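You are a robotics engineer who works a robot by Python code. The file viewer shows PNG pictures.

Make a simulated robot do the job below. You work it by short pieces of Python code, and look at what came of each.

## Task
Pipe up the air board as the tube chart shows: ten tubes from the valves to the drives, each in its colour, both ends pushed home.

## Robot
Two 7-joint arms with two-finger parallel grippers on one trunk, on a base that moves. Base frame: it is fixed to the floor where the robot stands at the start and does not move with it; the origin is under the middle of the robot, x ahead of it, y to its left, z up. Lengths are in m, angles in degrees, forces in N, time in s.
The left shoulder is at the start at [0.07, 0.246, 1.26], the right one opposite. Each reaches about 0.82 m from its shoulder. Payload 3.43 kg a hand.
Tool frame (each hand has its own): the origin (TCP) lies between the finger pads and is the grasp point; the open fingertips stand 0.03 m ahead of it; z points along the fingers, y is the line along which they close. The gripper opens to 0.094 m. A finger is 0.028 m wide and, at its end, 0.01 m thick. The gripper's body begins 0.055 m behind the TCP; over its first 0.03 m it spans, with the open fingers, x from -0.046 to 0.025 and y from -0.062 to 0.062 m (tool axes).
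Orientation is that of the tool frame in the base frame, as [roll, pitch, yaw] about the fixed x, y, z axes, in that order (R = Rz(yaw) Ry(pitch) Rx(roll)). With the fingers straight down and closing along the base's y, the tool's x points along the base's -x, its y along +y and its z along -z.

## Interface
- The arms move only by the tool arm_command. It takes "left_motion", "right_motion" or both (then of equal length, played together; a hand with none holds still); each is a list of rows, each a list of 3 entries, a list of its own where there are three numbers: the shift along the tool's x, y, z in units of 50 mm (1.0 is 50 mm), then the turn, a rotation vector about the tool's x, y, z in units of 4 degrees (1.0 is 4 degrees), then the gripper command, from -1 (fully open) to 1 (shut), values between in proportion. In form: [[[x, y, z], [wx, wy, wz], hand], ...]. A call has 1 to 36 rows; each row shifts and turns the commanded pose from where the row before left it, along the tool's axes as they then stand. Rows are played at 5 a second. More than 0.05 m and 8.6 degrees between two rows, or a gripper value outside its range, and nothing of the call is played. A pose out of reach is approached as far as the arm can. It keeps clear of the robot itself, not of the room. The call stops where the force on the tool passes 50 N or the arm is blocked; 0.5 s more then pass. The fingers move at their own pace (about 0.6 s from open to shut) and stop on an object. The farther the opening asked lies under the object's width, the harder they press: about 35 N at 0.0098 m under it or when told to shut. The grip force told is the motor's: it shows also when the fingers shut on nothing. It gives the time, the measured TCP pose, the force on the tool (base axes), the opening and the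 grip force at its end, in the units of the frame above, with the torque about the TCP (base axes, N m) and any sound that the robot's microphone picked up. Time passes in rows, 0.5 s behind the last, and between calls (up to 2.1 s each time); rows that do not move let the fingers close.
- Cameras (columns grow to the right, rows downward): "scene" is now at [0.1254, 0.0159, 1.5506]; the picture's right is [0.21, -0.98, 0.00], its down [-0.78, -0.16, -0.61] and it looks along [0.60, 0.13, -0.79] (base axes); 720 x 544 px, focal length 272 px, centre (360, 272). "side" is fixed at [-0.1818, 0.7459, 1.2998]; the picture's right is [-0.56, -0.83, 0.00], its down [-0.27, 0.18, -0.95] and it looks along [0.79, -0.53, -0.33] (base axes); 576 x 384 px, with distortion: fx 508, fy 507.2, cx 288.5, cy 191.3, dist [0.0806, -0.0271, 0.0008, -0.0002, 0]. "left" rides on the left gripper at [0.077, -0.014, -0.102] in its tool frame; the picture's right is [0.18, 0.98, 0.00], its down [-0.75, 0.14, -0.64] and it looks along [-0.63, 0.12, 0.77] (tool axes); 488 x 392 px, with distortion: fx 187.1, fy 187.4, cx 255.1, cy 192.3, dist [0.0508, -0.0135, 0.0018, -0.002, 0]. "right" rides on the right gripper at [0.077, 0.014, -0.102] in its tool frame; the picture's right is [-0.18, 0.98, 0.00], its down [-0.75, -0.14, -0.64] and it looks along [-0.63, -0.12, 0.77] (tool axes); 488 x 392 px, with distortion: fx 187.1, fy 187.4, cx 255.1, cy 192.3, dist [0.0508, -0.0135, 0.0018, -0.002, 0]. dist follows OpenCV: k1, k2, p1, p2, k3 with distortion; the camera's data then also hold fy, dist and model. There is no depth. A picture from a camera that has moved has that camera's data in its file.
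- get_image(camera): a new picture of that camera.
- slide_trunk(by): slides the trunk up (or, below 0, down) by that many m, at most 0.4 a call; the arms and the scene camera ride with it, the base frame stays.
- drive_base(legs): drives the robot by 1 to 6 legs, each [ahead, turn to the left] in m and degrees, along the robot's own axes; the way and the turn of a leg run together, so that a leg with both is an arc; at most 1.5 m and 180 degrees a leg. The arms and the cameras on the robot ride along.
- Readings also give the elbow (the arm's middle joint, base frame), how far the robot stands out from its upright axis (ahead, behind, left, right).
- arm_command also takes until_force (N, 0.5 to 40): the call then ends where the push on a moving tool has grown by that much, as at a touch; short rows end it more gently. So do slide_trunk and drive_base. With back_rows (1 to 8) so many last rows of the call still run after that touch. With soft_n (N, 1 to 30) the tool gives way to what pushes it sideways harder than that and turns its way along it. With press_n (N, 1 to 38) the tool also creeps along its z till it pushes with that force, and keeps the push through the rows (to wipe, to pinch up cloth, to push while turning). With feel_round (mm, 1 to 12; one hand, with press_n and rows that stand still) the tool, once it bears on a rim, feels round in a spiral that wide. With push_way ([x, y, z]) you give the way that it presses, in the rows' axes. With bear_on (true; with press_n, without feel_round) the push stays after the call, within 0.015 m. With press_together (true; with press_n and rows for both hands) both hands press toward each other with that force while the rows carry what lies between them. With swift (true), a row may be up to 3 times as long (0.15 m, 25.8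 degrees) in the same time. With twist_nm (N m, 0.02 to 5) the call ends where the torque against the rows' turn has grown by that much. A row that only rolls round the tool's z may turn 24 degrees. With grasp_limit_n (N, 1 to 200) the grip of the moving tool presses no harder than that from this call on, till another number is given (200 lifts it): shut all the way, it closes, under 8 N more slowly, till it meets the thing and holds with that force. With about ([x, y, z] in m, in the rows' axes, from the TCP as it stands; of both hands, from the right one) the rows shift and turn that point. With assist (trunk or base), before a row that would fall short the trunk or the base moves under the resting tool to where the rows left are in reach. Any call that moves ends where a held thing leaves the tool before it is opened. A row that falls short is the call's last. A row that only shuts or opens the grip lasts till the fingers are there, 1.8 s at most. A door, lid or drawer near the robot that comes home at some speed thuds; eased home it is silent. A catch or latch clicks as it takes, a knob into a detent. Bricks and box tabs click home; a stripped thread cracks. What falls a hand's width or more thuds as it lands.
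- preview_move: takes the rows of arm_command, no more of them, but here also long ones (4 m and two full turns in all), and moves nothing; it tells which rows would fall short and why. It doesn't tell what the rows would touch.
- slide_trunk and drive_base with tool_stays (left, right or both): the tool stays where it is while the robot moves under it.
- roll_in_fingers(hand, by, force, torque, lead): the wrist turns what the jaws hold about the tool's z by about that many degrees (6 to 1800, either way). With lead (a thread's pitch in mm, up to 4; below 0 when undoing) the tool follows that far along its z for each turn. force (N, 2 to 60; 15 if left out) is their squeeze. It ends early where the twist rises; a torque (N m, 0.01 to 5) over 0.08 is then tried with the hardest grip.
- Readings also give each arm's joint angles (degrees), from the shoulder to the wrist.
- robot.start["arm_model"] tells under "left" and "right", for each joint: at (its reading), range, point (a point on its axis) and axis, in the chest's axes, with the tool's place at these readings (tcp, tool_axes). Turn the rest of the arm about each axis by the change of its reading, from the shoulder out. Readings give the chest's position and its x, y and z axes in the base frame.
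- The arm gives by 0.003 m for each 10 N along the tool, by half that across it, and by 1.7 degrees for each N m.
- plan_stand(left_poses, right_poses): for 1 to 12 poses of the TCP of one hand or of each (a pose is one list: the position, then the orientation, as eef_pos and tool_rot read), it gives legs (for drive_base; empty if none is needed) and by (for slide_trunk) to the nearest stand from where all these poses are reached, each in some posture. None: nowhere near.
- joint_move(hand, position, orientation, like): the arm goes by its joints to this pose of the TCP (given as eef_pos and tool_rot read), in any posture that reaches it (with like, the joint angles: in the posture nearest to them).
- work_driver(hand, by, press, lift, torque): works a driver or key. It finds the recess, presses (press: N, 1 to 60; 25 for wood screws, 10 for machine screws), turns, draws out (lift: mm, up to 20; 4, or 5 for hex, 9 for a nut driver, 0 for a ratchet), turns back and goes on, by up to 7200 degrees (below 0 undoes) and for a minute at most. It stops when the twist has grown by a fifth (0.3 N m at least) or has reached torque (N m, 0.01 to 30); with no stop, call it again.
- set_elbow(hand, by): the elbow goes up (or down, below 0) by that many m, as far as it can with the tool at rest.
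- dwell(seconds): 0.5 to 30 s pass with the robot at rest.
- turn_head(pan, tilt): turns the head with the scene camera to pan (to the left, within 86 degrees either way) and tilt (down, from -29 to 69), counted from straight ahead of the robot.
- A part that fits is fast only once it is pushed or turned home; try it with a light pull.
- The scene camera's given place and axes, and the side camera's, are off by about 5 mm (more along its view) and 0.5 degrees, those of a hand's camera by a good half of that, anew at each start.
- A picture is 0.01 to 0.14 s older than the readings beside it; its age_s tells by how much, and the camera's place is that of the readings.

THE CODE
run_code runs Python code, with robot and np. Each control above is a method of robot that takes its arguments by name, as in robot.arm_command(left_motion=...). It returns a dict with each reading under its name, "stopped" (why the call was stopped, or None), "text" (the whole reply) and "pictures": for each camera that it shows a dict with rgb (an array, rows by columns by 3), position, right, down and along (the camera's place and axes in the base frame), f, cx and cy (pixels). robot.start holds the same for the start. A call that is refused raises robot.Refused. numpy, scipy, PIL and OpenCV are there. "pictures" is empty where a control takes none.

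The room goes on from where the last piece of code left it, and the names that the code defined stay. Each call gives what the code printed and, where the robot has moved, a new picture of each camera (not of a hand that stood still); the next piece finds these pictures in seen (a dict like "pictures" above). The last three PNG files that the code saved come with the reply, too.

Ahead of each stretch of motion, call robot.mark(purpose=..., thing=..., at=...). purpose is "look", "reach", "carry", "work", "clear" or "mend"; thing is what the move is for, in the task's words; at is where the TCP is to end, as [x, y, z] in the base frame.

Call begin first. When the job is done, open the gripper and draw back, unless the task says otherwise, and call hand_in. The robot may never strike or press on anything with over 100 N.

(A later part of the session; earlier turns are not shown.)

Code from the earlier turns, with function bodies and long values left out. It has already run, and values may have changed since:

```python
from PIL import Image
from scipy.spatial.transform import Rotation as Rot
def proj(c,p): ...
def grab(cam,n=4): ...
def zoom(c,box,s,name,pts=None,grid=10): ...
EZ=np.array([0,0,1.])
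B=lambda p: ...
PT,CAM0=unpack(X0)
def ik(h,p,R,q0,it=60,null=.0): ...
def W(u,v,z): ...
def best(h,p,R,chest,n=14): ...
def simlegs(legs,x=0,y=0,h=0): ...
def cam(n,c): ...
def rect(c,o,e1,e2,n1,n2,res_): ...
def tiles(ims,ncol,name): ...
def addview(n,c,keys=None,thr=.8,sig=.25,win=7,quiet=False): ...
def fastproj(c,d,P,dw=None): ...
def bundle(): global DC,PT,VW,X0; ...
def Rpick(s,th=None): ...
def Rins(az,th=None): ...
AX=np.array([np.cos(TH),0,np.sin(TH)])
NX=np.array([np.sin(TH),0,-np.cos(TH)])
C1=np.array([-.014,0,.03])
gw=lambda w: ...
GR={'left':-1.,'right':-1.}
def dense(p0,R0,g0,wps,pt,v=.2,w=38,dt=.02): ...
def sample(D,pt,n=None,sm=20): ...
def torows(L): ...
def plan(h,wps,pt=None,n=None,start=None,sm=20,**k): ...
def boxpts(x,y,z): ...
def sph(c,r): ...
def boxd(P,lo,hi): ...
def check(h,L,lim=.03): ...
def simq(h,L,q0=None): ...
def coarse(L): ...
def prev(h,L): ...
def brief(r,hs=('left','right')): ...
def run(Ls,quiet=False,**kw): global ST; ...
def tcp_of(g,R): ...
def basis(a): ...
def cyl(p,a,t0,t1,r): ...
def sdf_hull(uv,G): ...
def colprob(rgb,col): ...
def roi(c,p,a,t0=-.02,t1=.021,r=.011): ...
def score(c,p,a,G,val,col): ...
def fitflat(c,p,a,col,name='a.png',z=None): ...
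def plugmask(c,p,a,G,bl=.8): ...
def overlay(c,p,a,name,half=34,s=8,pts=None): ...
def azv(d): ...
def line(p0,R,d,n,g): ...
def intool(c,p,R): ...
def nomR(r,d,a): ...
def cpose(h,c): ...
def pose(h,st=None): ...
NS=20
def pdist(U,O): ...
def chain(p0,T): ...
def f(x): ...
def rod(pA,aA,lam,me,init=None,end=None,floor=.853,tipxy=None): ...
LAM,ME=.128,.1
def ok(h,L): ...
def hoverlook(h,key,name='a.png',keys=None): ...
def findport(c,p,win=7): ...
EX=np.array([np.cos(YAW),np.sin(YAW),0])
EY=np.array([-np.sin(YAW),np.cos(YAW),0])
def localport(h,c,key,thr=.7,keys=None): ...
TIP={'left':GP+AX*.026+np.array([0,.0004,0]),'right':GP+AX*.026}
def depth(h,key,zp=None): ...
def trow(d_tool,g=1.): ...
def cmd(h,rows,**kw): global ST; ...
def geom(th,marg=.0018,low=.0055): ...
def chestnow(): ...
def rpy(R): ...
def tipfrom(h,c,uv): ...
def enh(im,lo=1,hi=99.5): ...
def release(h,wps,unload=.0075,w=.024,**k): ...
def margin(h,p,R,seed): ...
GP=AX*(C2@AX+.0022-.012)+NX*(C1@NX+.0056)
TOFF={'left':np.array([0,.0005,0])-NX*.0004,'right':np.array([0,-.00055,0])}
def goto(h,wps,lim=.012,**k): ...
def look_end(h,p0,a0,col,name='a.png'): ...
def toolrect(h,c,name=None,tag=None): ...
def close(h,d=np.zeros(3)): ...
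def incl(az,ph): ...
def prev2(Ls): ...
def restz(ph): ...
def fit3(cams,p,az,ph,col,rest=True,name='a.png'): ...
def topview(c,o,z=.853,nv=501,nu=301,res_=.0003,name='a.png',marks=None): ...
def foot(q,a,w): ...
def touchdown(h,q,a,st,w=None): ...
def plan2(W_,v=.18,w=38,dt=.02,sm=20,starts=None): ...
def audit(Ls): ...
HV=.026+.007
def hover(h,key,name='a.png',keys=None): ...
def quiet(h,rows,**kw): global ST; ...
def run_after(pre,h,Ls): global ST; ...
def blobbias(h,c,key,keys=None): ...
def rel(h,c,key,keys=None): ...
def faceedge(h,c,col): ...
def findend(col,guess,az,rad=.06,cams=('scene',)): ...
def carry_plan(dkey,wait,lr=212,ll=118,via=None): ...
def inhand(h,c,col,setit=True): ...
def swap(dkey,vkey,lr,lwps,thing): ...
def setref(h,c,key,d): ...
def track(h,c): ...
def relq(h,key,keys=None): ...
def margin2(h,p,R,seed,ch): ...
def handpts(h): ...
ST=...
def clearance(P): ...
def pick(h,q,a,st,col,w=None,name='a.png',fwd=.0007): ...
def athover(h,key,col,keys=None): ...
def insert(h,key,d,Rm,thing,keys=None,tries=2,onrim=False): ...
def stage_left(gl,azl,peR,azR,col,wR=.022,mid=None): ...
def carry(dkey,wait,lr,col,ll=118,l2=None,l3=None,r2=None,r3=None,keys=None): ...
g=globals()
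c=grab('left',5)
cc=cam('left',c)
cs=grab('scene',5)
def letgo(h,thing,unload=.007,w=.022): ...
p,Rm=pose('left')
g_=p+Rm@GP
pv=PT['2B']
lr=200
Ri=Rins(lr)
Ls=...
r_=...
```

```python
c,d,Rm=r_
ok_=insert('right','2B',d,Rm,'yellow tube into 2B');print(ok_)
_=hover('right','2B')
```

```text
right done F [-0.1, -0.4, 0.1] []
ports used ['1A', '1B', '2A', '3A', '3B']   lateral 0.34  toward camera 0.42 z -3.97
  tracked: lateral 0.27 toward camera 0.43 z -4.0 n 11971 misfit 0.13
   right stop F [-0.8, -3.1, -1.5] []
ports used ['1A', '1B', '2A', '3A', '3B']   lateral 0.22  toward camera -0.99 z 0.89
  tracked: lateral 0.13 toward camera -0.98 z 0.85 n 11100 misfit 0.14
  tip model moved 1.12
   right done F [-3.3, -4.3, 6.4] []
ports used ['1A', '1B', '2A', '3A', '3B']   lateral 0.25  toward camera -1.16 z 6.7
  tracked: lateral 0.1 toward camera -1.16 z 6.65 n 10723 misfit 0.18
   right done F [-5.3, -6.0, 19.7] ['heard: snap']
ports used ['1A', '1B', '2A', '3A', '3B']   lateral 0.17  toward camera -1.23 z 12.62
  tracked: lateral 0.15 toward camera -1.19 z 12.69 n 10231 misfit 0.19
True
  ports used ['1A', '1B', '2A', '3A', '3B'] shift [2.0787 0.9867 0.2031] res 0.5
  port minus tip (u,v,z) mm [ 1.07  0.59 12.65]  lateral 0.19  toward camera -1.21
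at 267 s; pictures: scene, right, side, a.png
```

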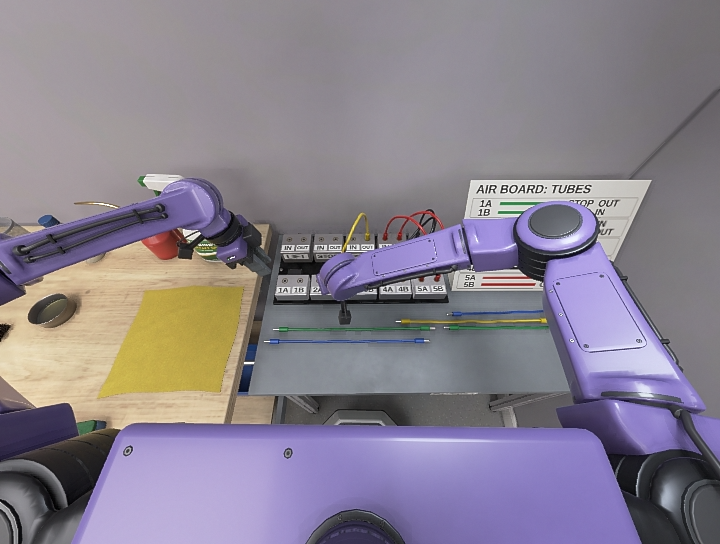

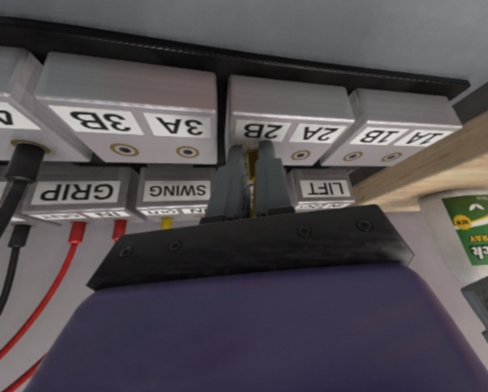

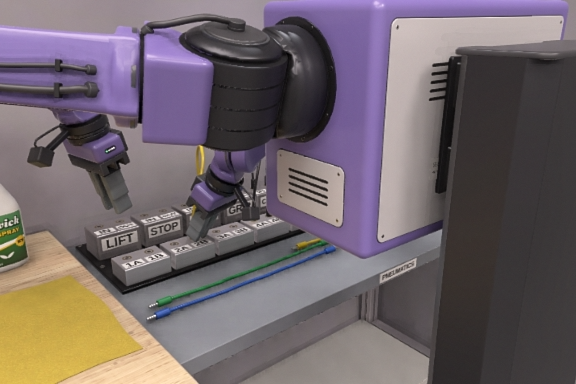

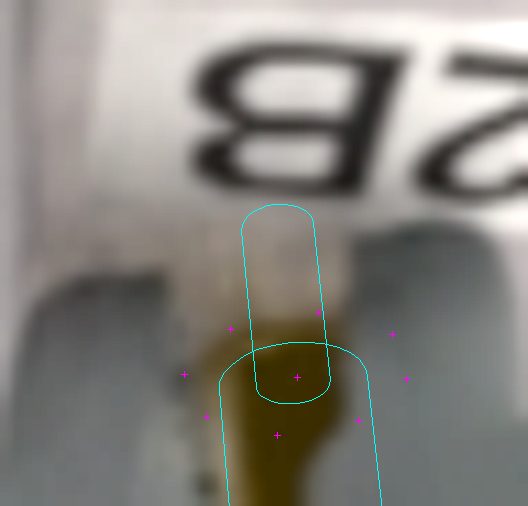

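```python
pe=PT['y2R']*[1,1,0]+.856*EZ;print(B(pe))
pre,(p,Rm)=letgo('right','yellow tube in 2B',unload=.0065);GR['right']=gw(.022);g_=p+Rm@GP
Ls=plan2({'right':[(g_-Rm[:,2]*.035,Rm,None,.1),(W(.64,.25,.965),Rins(215)),(W(.61,.05,.98),Rins(245,np.radians(85))),(pe+W(0,.06,.085),Rpick(azv(268),np.radians(30)),gw(.018)),(pe+.02*EZ,Rpick(azv(270)),None,.1)]},v=.22)
if audit(Ls):
    run_after(pre,'right',Ls)
    if not ST['stopped']:
        q,a,st=look_end('right',pe,azv(270),'y')
        c=cam('right',grab('right',4));topview(c,q,marks=foot(q,a,.017),name='b.png',nv=401,nu=301)
else: GR['right']=1.
```

```text
[ 0.6174 -0.2456  0.856 ]
rows 22 {'right': {}}
  every row is in reach
  | right joints allow a turn about the tool's z of: [150.0, -190.0]
  | stops so far: 1, the hardest at 61 N
right t 272.8 tcp [ 0.6199 -0.221   0.8952] F [0.7, 0.8, 0.3] w 0.0183 0.1 q [99.9, 50.7, 30.8, 107.1, -90.6, -115.8, 18.0] chest z 1.2456
fit [ 0.6197 -0.2452  0.856 ] az -89.6 misfit 0.298
  along 0.6 lat -0.7 n -18.0 yaw -0.4
at 273 s; pictures: scene, right, side, a.png, b.png
```

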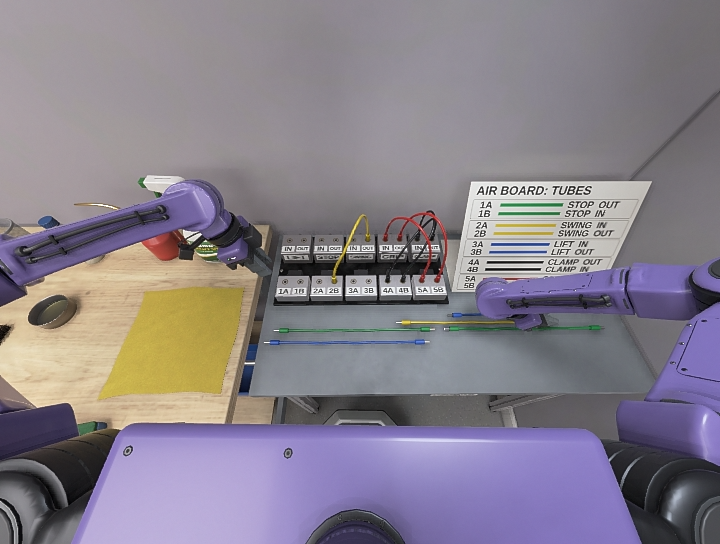

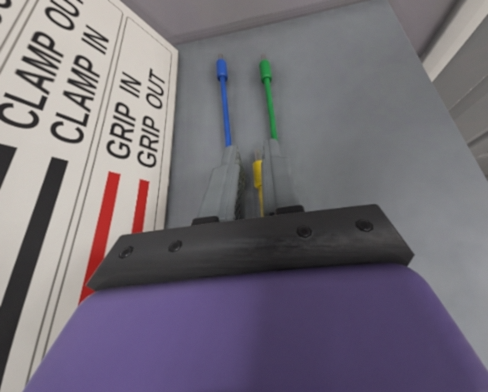

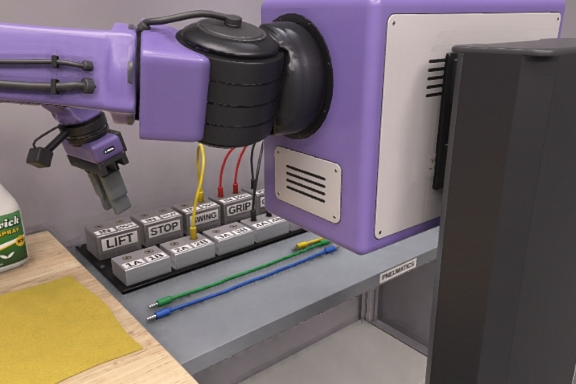

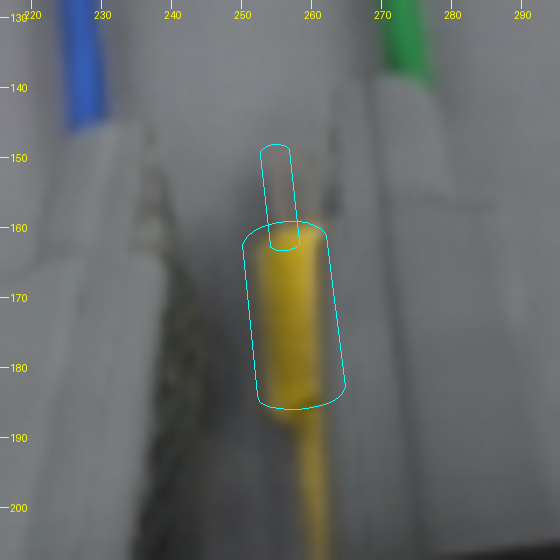

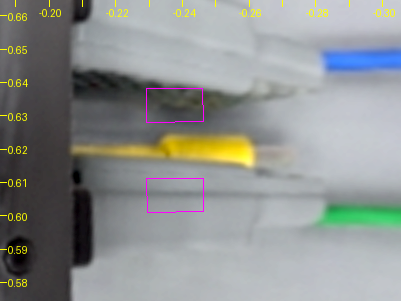

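```python
q2=W(.6213,B(q)[1],.856)
robot.mark(purpose='reach',thing='yellow tube, right end',at=tcp_of(q2,Rpick(azv(270))))
print(pick('right',q2,azv(270),st,'y',w=.018,fwd=0.0))
```

```text
touched corner z 0.8528 0.852 F [1.5, 0.2, -0.6] q [97.2, 49.5, 31.4, 104.9, -92.3, -113.8, 18.5] []
fit [ 0.6211 -0.2446  0.8584] az -91.6 misfit 0.31
  along -1.9 lat 1.9 yaw 1.6
NOT CLOSED
False
at 275 s; pictures: scene, right, side, a.png
```

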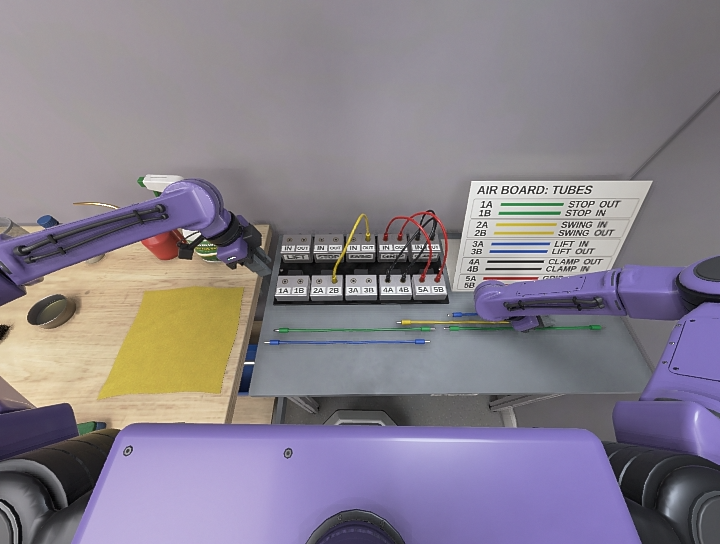

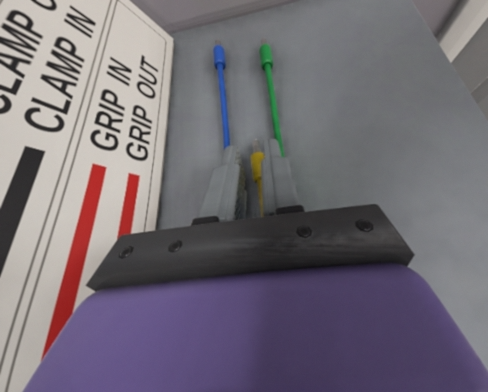

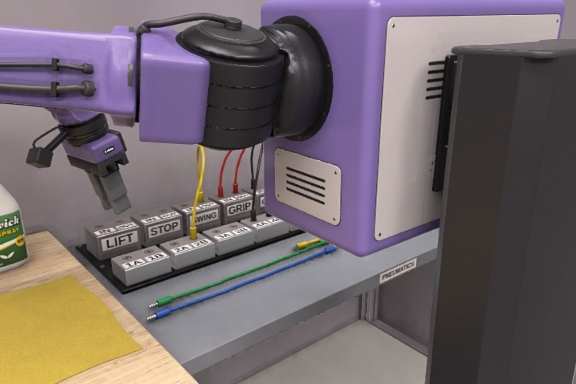

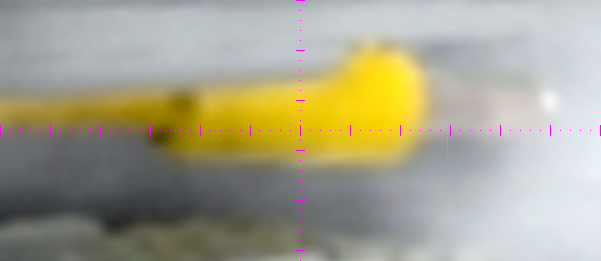

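```python
def finish_pick(h,q,a,col,name='a.png',lo=-.0002,hi=.0016):
    c=grab(h,3);cc=cam(h,c);p,Rm=cpose(h,c);m0=toolrect(h,c)
    q2,a2=fitflat(cc,q,a,col,name=None,z=(p+Rm@GP)[2]);e=Rm.T@(q2-p)-GP-TOFF[h];f0=faceedge(h,c,col)
    print('  along',round(e@AX*1e3,1),'face',round(f0*1e3,1),'lat',round(e[1]*1e3,1),'yaw',round(np.degrees(np.arcsin(a2@Rm[:,1])),1),'corner',(p+Rm@C1)[2].round(4))
    return e,f0,m0,p,Rm
p,Rm=pose('right');g0=GR['right']
quiet('right',[trow(Rm.T@(EX*.0015-EZ*.0003),g0)]+[trow(Rm.T@(-EZ*.001),g0)]*5,until_force=2.5)
e,f0,m0,p,Rm=finish_pick('right',q2,azv(270),'y');Image.fromarray(m0).save('a.png')
```

```text
right stop F [-0.1, 0.2, -0.1] []
fit [ 0.6223 -0.2465  0.8554] az -91.5 misfit 0.28
  along -0.7 face -1.7 lat 2.0 yaw 1.4 corner 0.8498
at 277 s; pictures: scene, side, a.png
```

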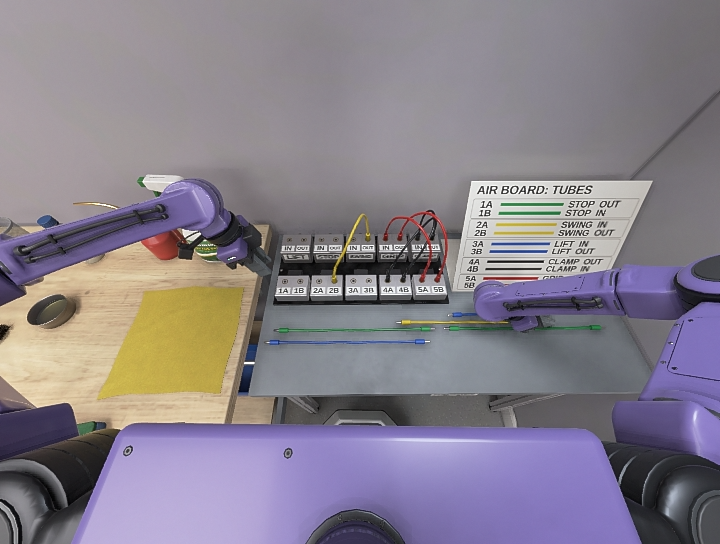

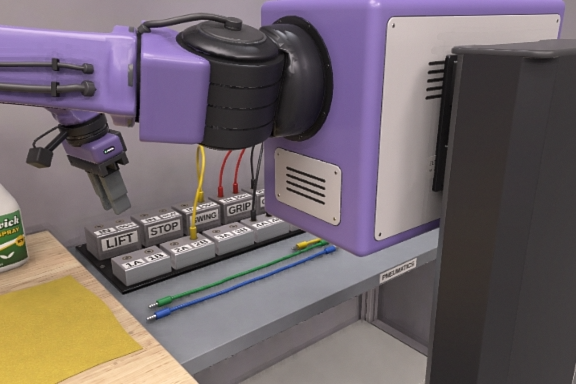

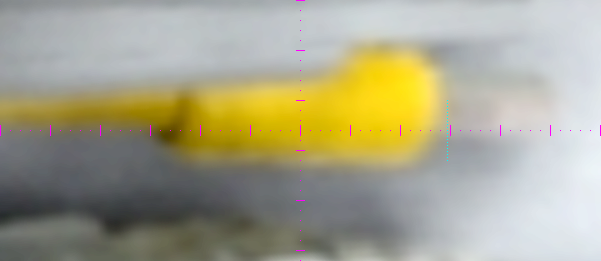

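```python
print(close('right',AX*-.0011+NX*.0002))
c=grab('right',3);toolrect('right',c,'a.png');inhand('right',c,'y')
cs=cam('scene',grab('scene',4));topview(cs,W(.62,.2,0),nv=1101,nu=301,res_=.0006,name='b.png')
```

```text
| right joints allow a turn about the tool's z of: [150.0, -190.0]
  | stops so far: 1, the hardest at 61 N
right t 277.5 tcp [ 0.6227 -0.2205  0.8788] F [-0.2, -0.5, 0.1] w 0.011 35.6 q [97.1, 49.1, 31.3, 104.8, -92.0, -113.7, 18.9] chest z 1.244
True
  in hand: face 0.6 lat 0.7
at 278 s; pictures: scene, right, side, a.png, b.png
```

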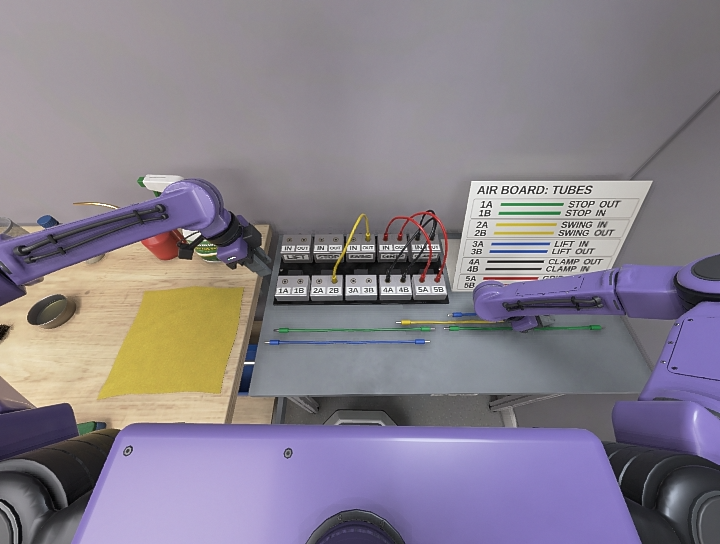

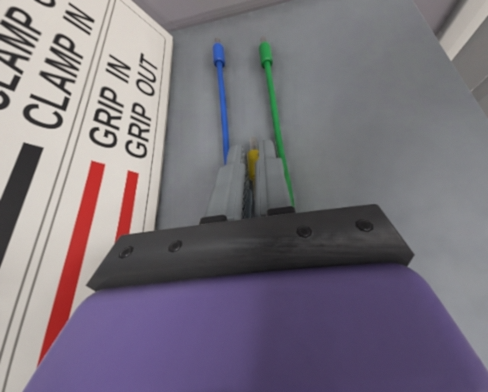

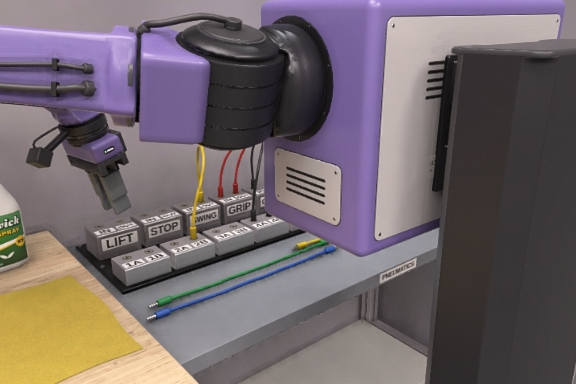

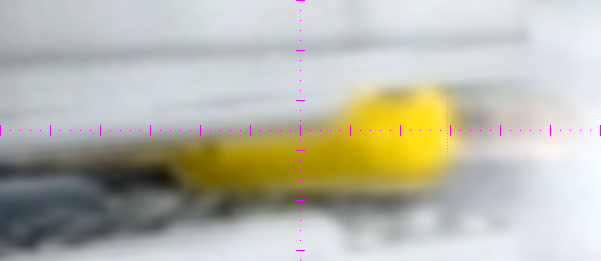

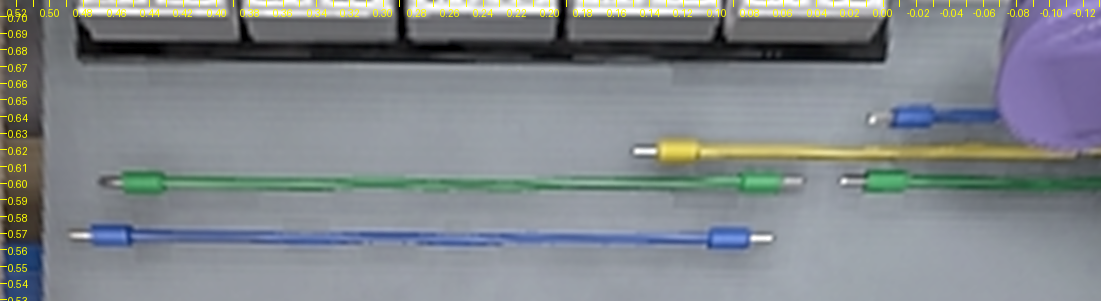

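```python
p,Rm=pose('right');g_=p+Rm@GP
Ls=plan2({'right':[(g_+.012*EZ+.003*EY,Rm,1.,.08),(W(.621,-.19,.878),Rpick(incl(270,22))),(W(.620,-.075,.88),Rpick(incl(270,30)))]},v=.15)
if audit(Ls):
    robot.mark(purpose='carry',thing='yellow tube toward the left hand',at=tcp_of(W(.62,.06,.885),Rpick(incl(270,52))))
    run(Ls)
    qL,aL=findend('y',W(.622,.285,0),90)
    cs=cam('scene',grab('scene',4));topview(cs,W(.62,.2,0),nv=1101,nu=301,res_=.0006,name='b.png')
```

```text
rows 10 {'right': {'table': (0.019, 0)}}
  every row is in reach
  | right joints allow a turn about the tool's z of: [160.0, -180.0]
  | stops so far: 1, the hardest at 61 N
right t 280.1 tcp [ 0.6196 -0.0645  0.9112] F [-0.4, 0.1, 0.9] w 0.011 34.8 q [104.2, 50.0, 43.6, 119.2, -80.5, -99.8, 12.3] chest z 1.244
  err mm [ 1.0765 -0.6646 -0.0827] deg [ 0.05 -0.1   0.02]
fit [0.6139 0.2862 0.857 ] az 91.2 misfit 0.037
at 280 s; pictures: scene, right, side, a.png, b.png
```

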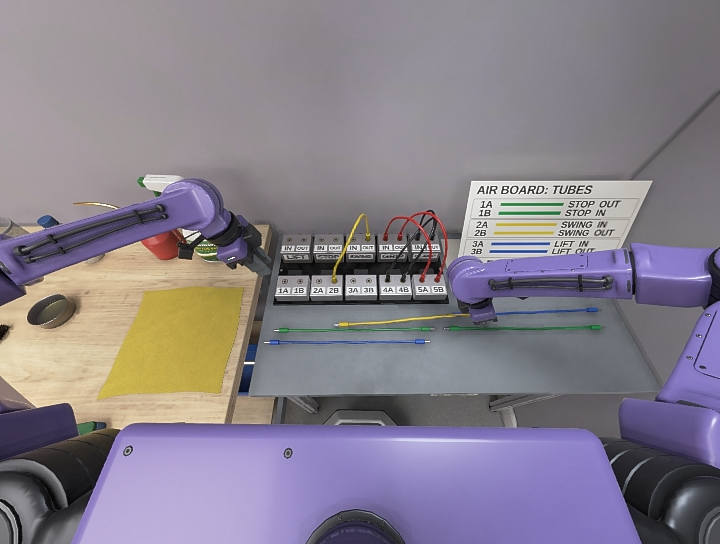

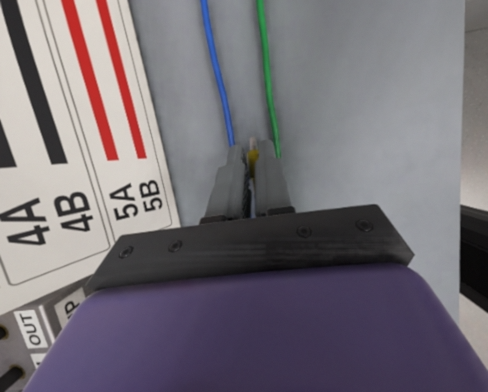

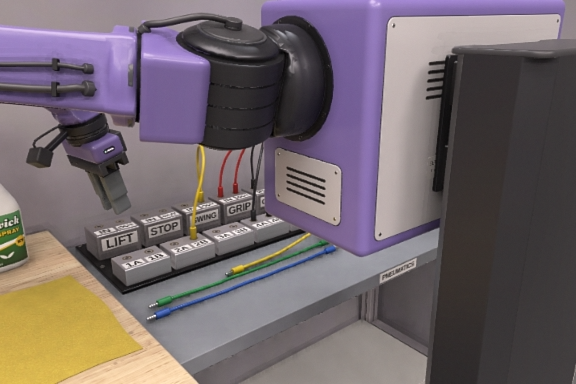

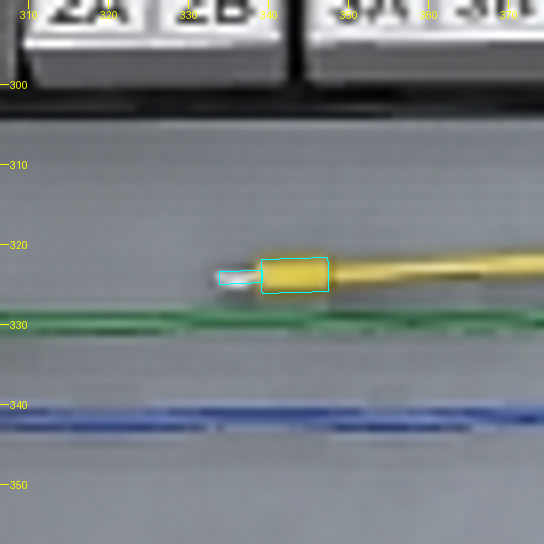

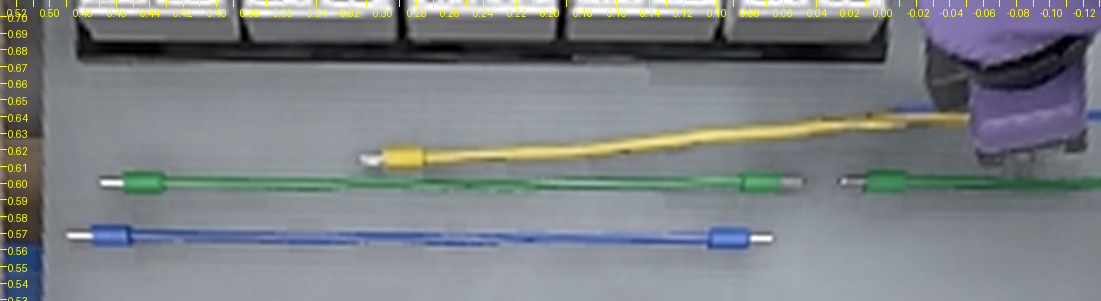

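```python
Ls=plan2({'right':[(W(.622,-.06,.88),Rpick(incl(260,30))),(W(.624,.005,.881),Rpick(incl(259,36)))]},v=.12)
if audit(Ls):
    run(Ls)
    qL,aL=findend('y',W(.622,.365,0),88)
    cs=cam('scene',grab('scene',4));topview(cs,W(.62,.2,0),nv=1101,nu=301,res_=.0006,name='b.png')
```

```text
rows 7 {'right': {}}
  every row is in reach
  | right joints allow a turn about the tool's z of: [190.0, -200.0]
  | stops so far: 1, the hardest at 61 N
right t 281.8 tcp [0.6249 0.0098 0.9117] F [-0.1, -0.2, 0.1] w 0.011 34.7 q [102.8, 39.3, 48.9, 114.7, -68.4, -95.9, 22.9] chest z 1.2404
  err mm [-0.0771 -0.8673 -0.0708] deg [-0.06  0.29  0.24]
fit [0.6182 0.3597 0.857 ] az 98.5 misfit 0.04
at 282 s; pictures: scene, right, side, a.png, b.png
```

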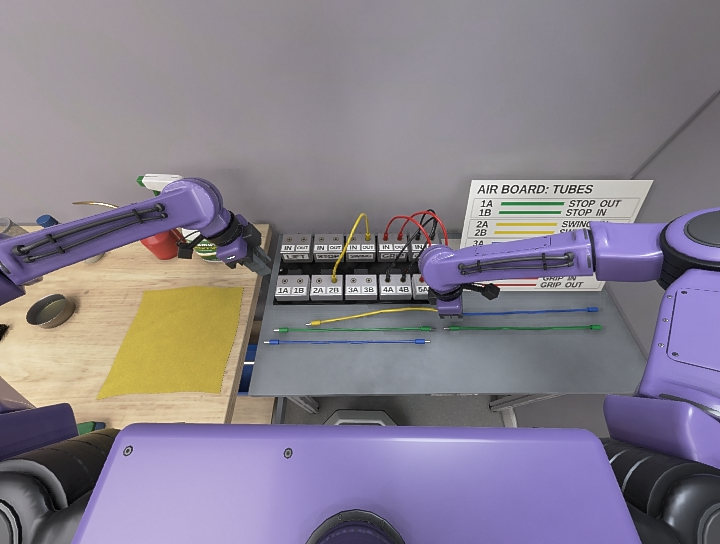

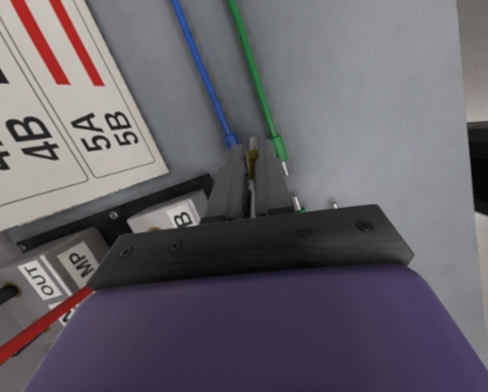

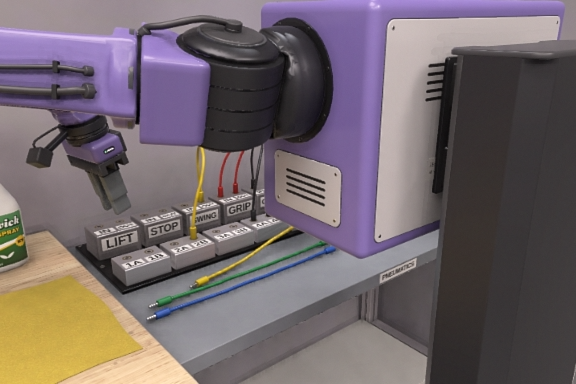

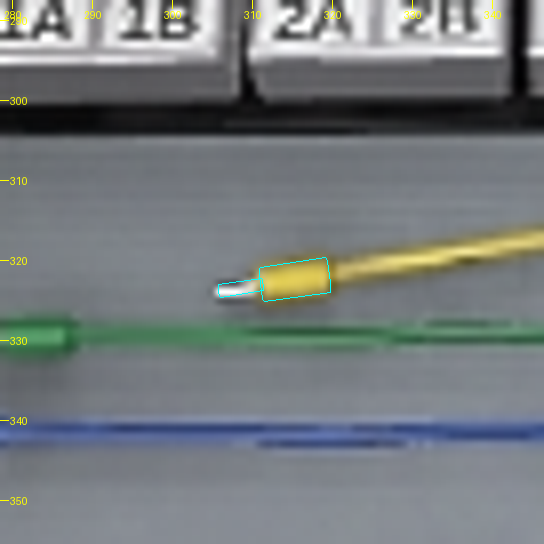

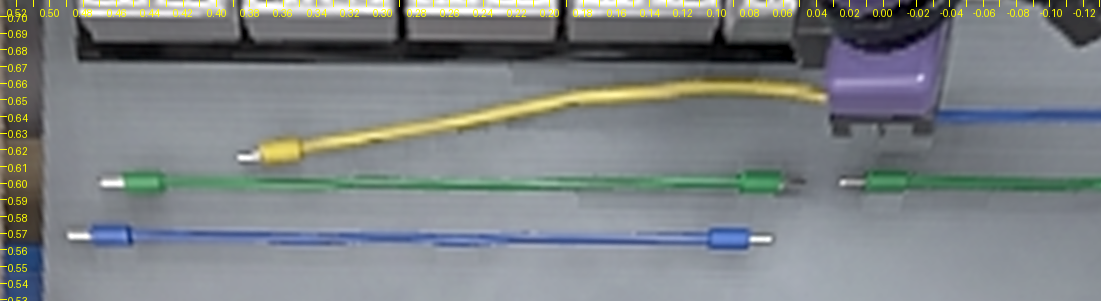

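```python
print({k:v for k,v in g.items() if isinstance(v,(float,int,np.floating)) and not k.startswith('_')})
print([k for k in g if 'lam' in k.lower() or k in('me','ME')])
```

```text
{'YAW': np.float64(0.1018492391339013), 'zb': np.float64(0.9006008443365429), 'z': 0.8555, 'TH': np.float64(1.0471975511965976), 'ZT': 0.85, 'SR': 0.0056, 'SB': -0.0095, 'i': 1, 'ztouch': np.float64(0.8498465740899251), 'ZS': np.float64(0.8565354743709962), 'LT': 0.3486, 'NS': 20, 'ds': 0.01743, 'me': 0.4, 'lam': 0.17, 'LAM': 0.128, 'ME': 0.1, 'zz': 0.98, 'HOV': 0.034999999999999996, 'thd': 60, 'th': np.float64(1.0471975511965976), 'th2': np.float64(0.8377580409572782), 'up': 0.1, 'u': 0.64, 'ph': 52, 'g0': 0.6170212765957447, 'HV': 0.033, 'okk': True, 'ub': 0.22, 'vb': 0.25, 'y': 0.1909, 'hd': 4.9, 'got': True, 'mf': np.float64(0.20370416101918343), 'ok_': True, 'lr': 200, 'f0': np.float64(-0.0017000000000000001)}
['me', 'lam', 'LAM', 'ME']
at 282 s; pictures: none, as the robot has not moved
```

```python
p,Rm=pose('right');g_=p+Rm@GP;aA=Rm@AX
def init_from(g_,aA,tip):
    d=(tip-g_);d/=np.linalg.norm(d);T=np.array([(-aA)*(max(0,1-i/8))+d*min(1,i/8) for i in range(NS+1)]);return T
tip=qL+aL*.026
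C_,T_=rod(g_,aA,LAM,ME,init_from(g_,aA,tip),tipxy=tip)
print(np.array([B(x) for x in C_[::2]]).round(3),B(C_[-1]), np.degrees(np.arctan2(T_[-1]@EY,T_[-1]@EX)))
im=zoom(cam('side',grab('side',3)),(150,180,330,320),5,'a.png',pts=proj(cam('side',grab('side',1)),C_),grid=0)
for gg,az,ph in[(W(.624,.005,.881),259,36),(W(.624,.005,.95),265,36),(W(.624,.005,1.0),265,30),(W(.624,.06,1.0),265,45),(W(.624,.06,1.05),265,45),(W(.624,.06,.95),265,60),(W(.624,.06,.885),265,52)]:
    a_=incl(az,ph);C_,T_=rod(gg,a_,LAM,ME,init_from(gg,a_,gg+EY*.33))
    print(B(gg),az,ph,'tip',B(C_[-1]).round(3),'plug rear',B(C_[-2]).round(3),'on floor',(C_[:,2]<.8535).sum())
```

```text
[[0.625 0.012 0.887]
 [0.63  0.043 0.9  ]
 [0.634 0.078 0.903]
 [0.636 0.112 0.898]
 [0.636 0.146 0.889]
 [0.635 0.179 0.878]
 [0.634 0.212 0.869]
 [0.631 0.246 0.861]
 [0.627 0.281 0.856]
 [0.623 0.315 0.853]
 [0.619 0.35  0.853]] [0.6145 0.3854 0.8527] 97.33757746153825
[0.624 0.005 0.881] 259 36 tip [0.697 0.381 0.853] plug rear [0.69  0.346 0.853] on floor 4
[0.624 0.005 0.95 ] 265 36 tip [0.656 0.369 0.852] plug rear [0.653 0.333 0.859] on floor 1
[0.624 0.005 1.   ] 265 30 tip [0.654 0.351 0.852] plug rear [0.651 0.317 0.865] on floor 1
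[0.624 0.06  1.   ] 265 45 tip [0.653 0.393 0.853] plug rear [0.65  0.361 0.87 ] on floor 1
[0.624 0.06  1.05 ] 265 45 tip [0.65  0.354 0.853] plug rear [0.647 0.328 0.878] on floor 1
[0.624 0.06  0.95 ] 265 60 tip [0.654 0.403 0.853] plug rear [0.651 0.37  0.867] on floor 1
[0.624 0.06  0.885] 265 52 tip [0.656 0.431 0.852] plug rear [0.653 0.395 0.854] on floor 1
at 282 s; pictures: a.png
```

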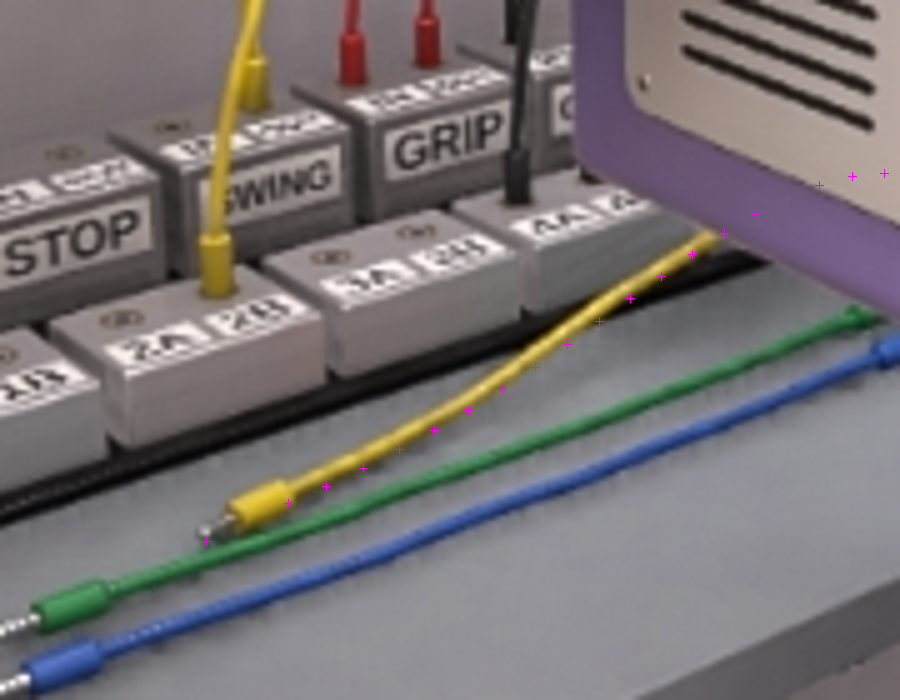

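```python
pe=W(.620,.41,.856);az=96
Ls=plan2({'right':[(W(.626,.035,.883),Rpick(incl(260,44))),(W(.628,.06,.886),Rpick(incl(263,52))),None,None],
 'left':[(W(.68,.455,.985),Rins(98,np.radians(100))),(pe+W(.015,.02,.085),Rpick(azv(az),np.radians(30))),(pe+W(.002,.003,.045),Rpick(azv(az),np.radians(50))),(pe+.022*EZ,Rpick(azv(az)),None,.08)]})
if audit(Ls):
    robot.mark(purpose='reach',thing='yellow tube, left end',at=tcp_of(pe,Rpick(azv(az))))
    run(Ls)
    q,a,st=look_end('left',pe,azv(az),'y')
    c=cam('left',grab('left',4));topview(c,q,marks=foot(q,a,.02),name='b.png',nv=401,nu=301)
```

```text
rows 13 {'right': {}, 'left': {'valves': (0.017, 13)}}
 hand gap 0.055 13 span [0.48 0.45 0.4  0.36 0.35]
  every row is in reach
  | left joints allow a turn about the tool's z of: [240.0, -70.0]
  | right joints allow a turn about the tool's z of: [160.0, -180.0]
  | stops so far: 1, the hardest at 61 N
right t 285.0 tcp [0.6252 0.0579 0.9188] F [-0.5, -0.2, -0.4] w 0.011 34.7 q [98.8, 45.3, 56.3, 118.4, -75.4, -83.7, 13.9] chest z 1.2446
left t 285.0 tcp [0.622  0.3884 0.8993] F [0.4, -0.5, 0.7] w 0.0216 0.0 q [97.2, -8.4, 36.8, 85.9, -32.5, -119.9, 40.6] chest z 1.2446
  err mm [-0.7232 -0.5732 -1.454 ] deg [ 0.22  0.07 -0.09]
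  err mm [-0.2713  1.3241  0.1122] deg [-0.37 -0.31  0.07]
fit [0.6221 0.4084 0.856 ] az 98.9 misfit 0.041
  along -2.7 lat 1.9 n -21.9 yaw -2.8
at 288 s; pictures: scene, right, left, side, a.png, b.png
```

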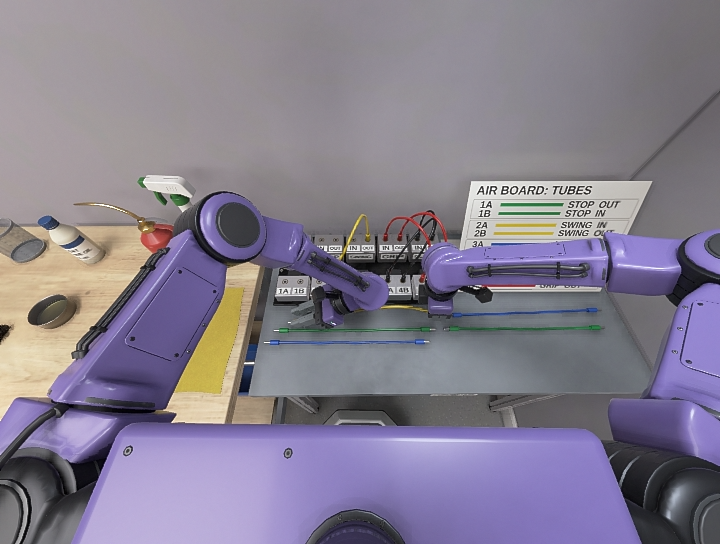

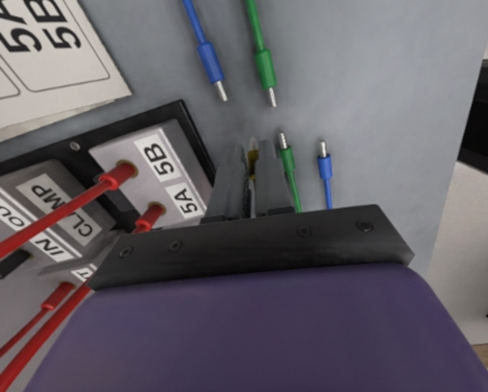

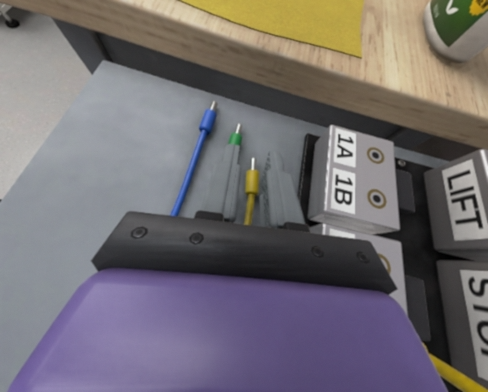

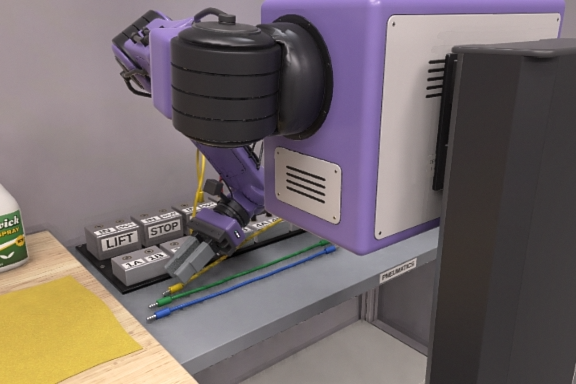

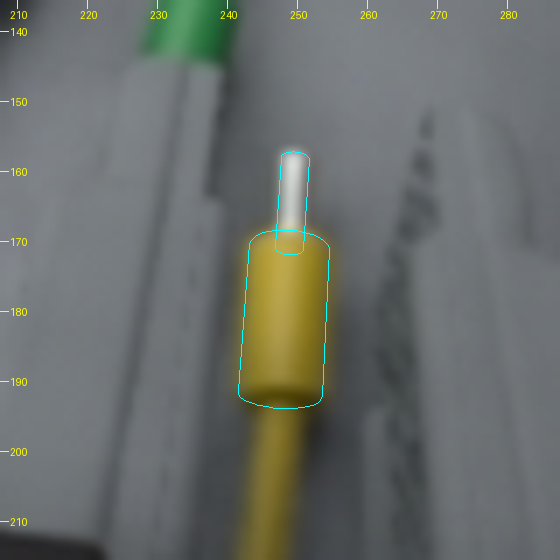

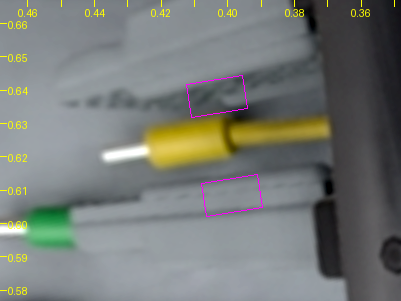

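```python
for az_ in (96,97.5,98.9):
    R=Rpick(azv(az_));qq=q+EX*.0016
    print(az_,check('left',[(qq-R@GP,R,0)],.03))
    for nm,pt in [('rail',(-.025,.046,-.055)),('rail2',(.0,.046,-.04)),('body',(-.025,.048,-.108)),('carr',(-.046,.031,-.06))]:
        print('  ',nm,B(qq-R@GP+R@np.array(pt)).round(3))
```

```text
96 {'table': (0.018, 0), 'valves': (0.003, 0)}
   rail [0.678 0.33  0.883]
   rail2 [0.675 0.356 0.898]
   body [0.685 0.285 0.91 ]
   carr [0.665 0.314 0.868]
97.5 {'table': (0.018, 0), 'valves': (0.001, 0)}
   rail [0.68  0.332 0.883]
   rail2 [0.677 0.357 0.898]
   body [0.688 0.287 0.91 ]
   carr [0.667 0.315 0.868]
98.9 {'table': (0.018, 0), 'valves': (0.0, 0)}
   rail [0.682 0.333 0.883]
   rail2 [0.678 0.358 0.898]
   body [0.691 0.288 0.91 ]
   carr [0.669 0.316 0.868]
at 288 s; pictures: none, as the robot has not moved
```

```python
def pick2(h,q,a,st,col,w=None,name='a.png',fwd=0.,want=.0006,a_true=None):
    touchdown(h,q+a*fwd,a,st,w)
    e,f0,m0,p,Rm=finish_pick(h,q,a if a_true is None else a_true,col)
    if abs(e@AX)>.005 or abs(e[1])>.0045 or (p+Rm@C1)[2]>.8516: Image.fromarray(m0).save(name);print('NOT CLOSED');return False
    d=np.zeros(3)
    if abs(e@AX-want)>.0009: d=AX*(e@AX-want)+NX*.0002
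    if not close(h,d): return False
    c=grab(h,3);tiles([m0,toolrect(h,c)],1,name);f=faceedge(h,c,col);print('  face',round(f*1e3,2))
    TIP[h]=GP+AX*(.0255+f)+TOFF[h];return True
print(pick2('left',q+EX*.0015,azv(95.3),st,'y',w=.019,want=0.0,a_true=a))
```

```text
touched corner z 0.8595 0.8598 F [0.3, -0.3, -0.5] q [94.7, -10.0, 35.7, 82.4, -32.9, -119.9, 39.2] []
fit [0.6252 0.4048 0.8651] az 98.9 misfit 0.052
  along -3.9 face -4.1 lat 1.9 yaw -3.3 corner 0.8595
NOT CLOSED
False
at 291 s; pictures: scene, left, side, a.png
```

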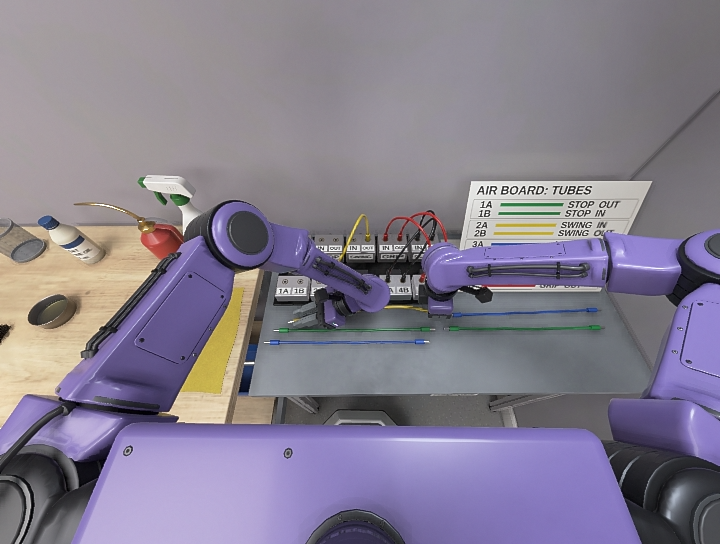

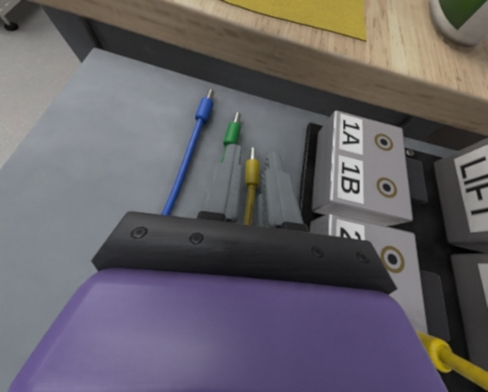

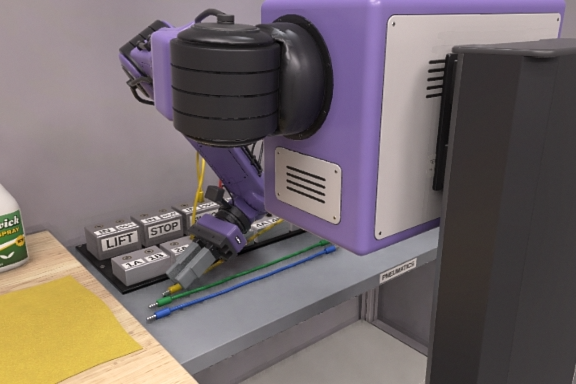

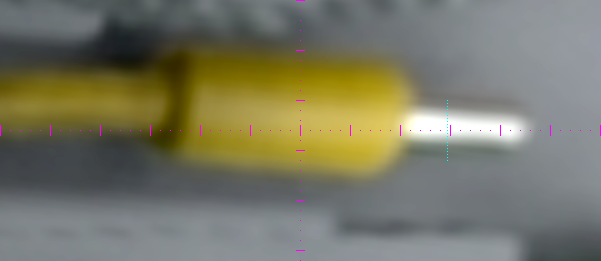

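```python
print(ST['text'])
p,Rm=pose('left')
pts=np.array([p+Rm@np.array(x) for x in [(-.025,.046,-.055),(.025,.046,-.055),(-.025,-.046,-.055),(.025,-.046,-.055),(-.025,.046,-.07),(-.025,.048,-.108),(-.046,0,-.06)]])
print(np.array([B(x) for x in pts]).round(3))
cs=cam('scene',grab('scene',5));enh(zoom(cs,(280,255,400,345),9,None,pts=proj(cs,pts),grid=0)).save('a.png')
cs=cam('side',grab('side',5));enh(zoom(cs,(140,190,280,310),8,None,pts=proj(cs,pts),grid=0)).save('b.png')
cs=cam('left',grab('left',5));enh(zoom(cs,(280,180,488,392),4.5,None,pts=proj(cs,pts),grid=0)).save('c.png')
```

```text
clock: 290.6
left_eef_pos: [0.584, 0.4467, 0.8869]
left_tool_rot: [-179.5, -60.2, 100.9]
left_force: [0.3, -0.3, -0.5]
left_wrist_torque: [-0.01, 0.02, -0.03]
left_gripper_width: 0.0196
left_finger_force: 0.0
left_joint angles: [94.7, -10.0, 35.7, 82.4, -32.9, -119.9, 39.2]
left_elbow: [0.5369, 0.4777, 1.2411]
right_eef_pos: [0.616, 0.121, 0.9188]
right_tool_rot: [180.0, -7.8, -91.3]
right_force: [0.8, -0.6, -1.0]
right_wrist_torque: [-0.04, -0.01, 0.0]
right_gripper_width: 0.011
right_finger_force: 34.8
right_joint angles: [98.8, 45.3, 56.3, 118.4, -75.4, -83.7, 13.9]
right_elbow: [0.5258, -0.1378, 1.2629]
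left joints allow a turn about the tool's z of: [240.0, -60.0]
trunk travel left (down, up): [-0.824, 0.016]
robot x, y, heading: [0.2047, 0.271, 4.6]
stands out: [0.476, 0.272, 0.309, 0.51]
chest position: [0.2015, 0.274, 1.2446]
chest axes: [[0.9967, 0.0809, 0.0], [-0.0809, 0.9967, 0.0001], [0.0, -0.0001, 1.0]]
head pan, tilt: [0.1, 58.0]
stops so far: 1, the hardest at 61 N
stopped in row 5 (left hand): the force on the tool changed by as much as was asked; the commanded pose now lies on the row's line, as far along as the tool got
[[0.677 0.33  0.892]
 [0.674 0.355 0.935]
 [0.585 0.321 0.892]
 [0.583 0.346 0.936]
 [0.678 0.317 0.9  ]
 [0.683 0.284 0.918]
 [0.632 0.311 0.877]]
at 291 s; pictures: a.png, b.png, c.png
```

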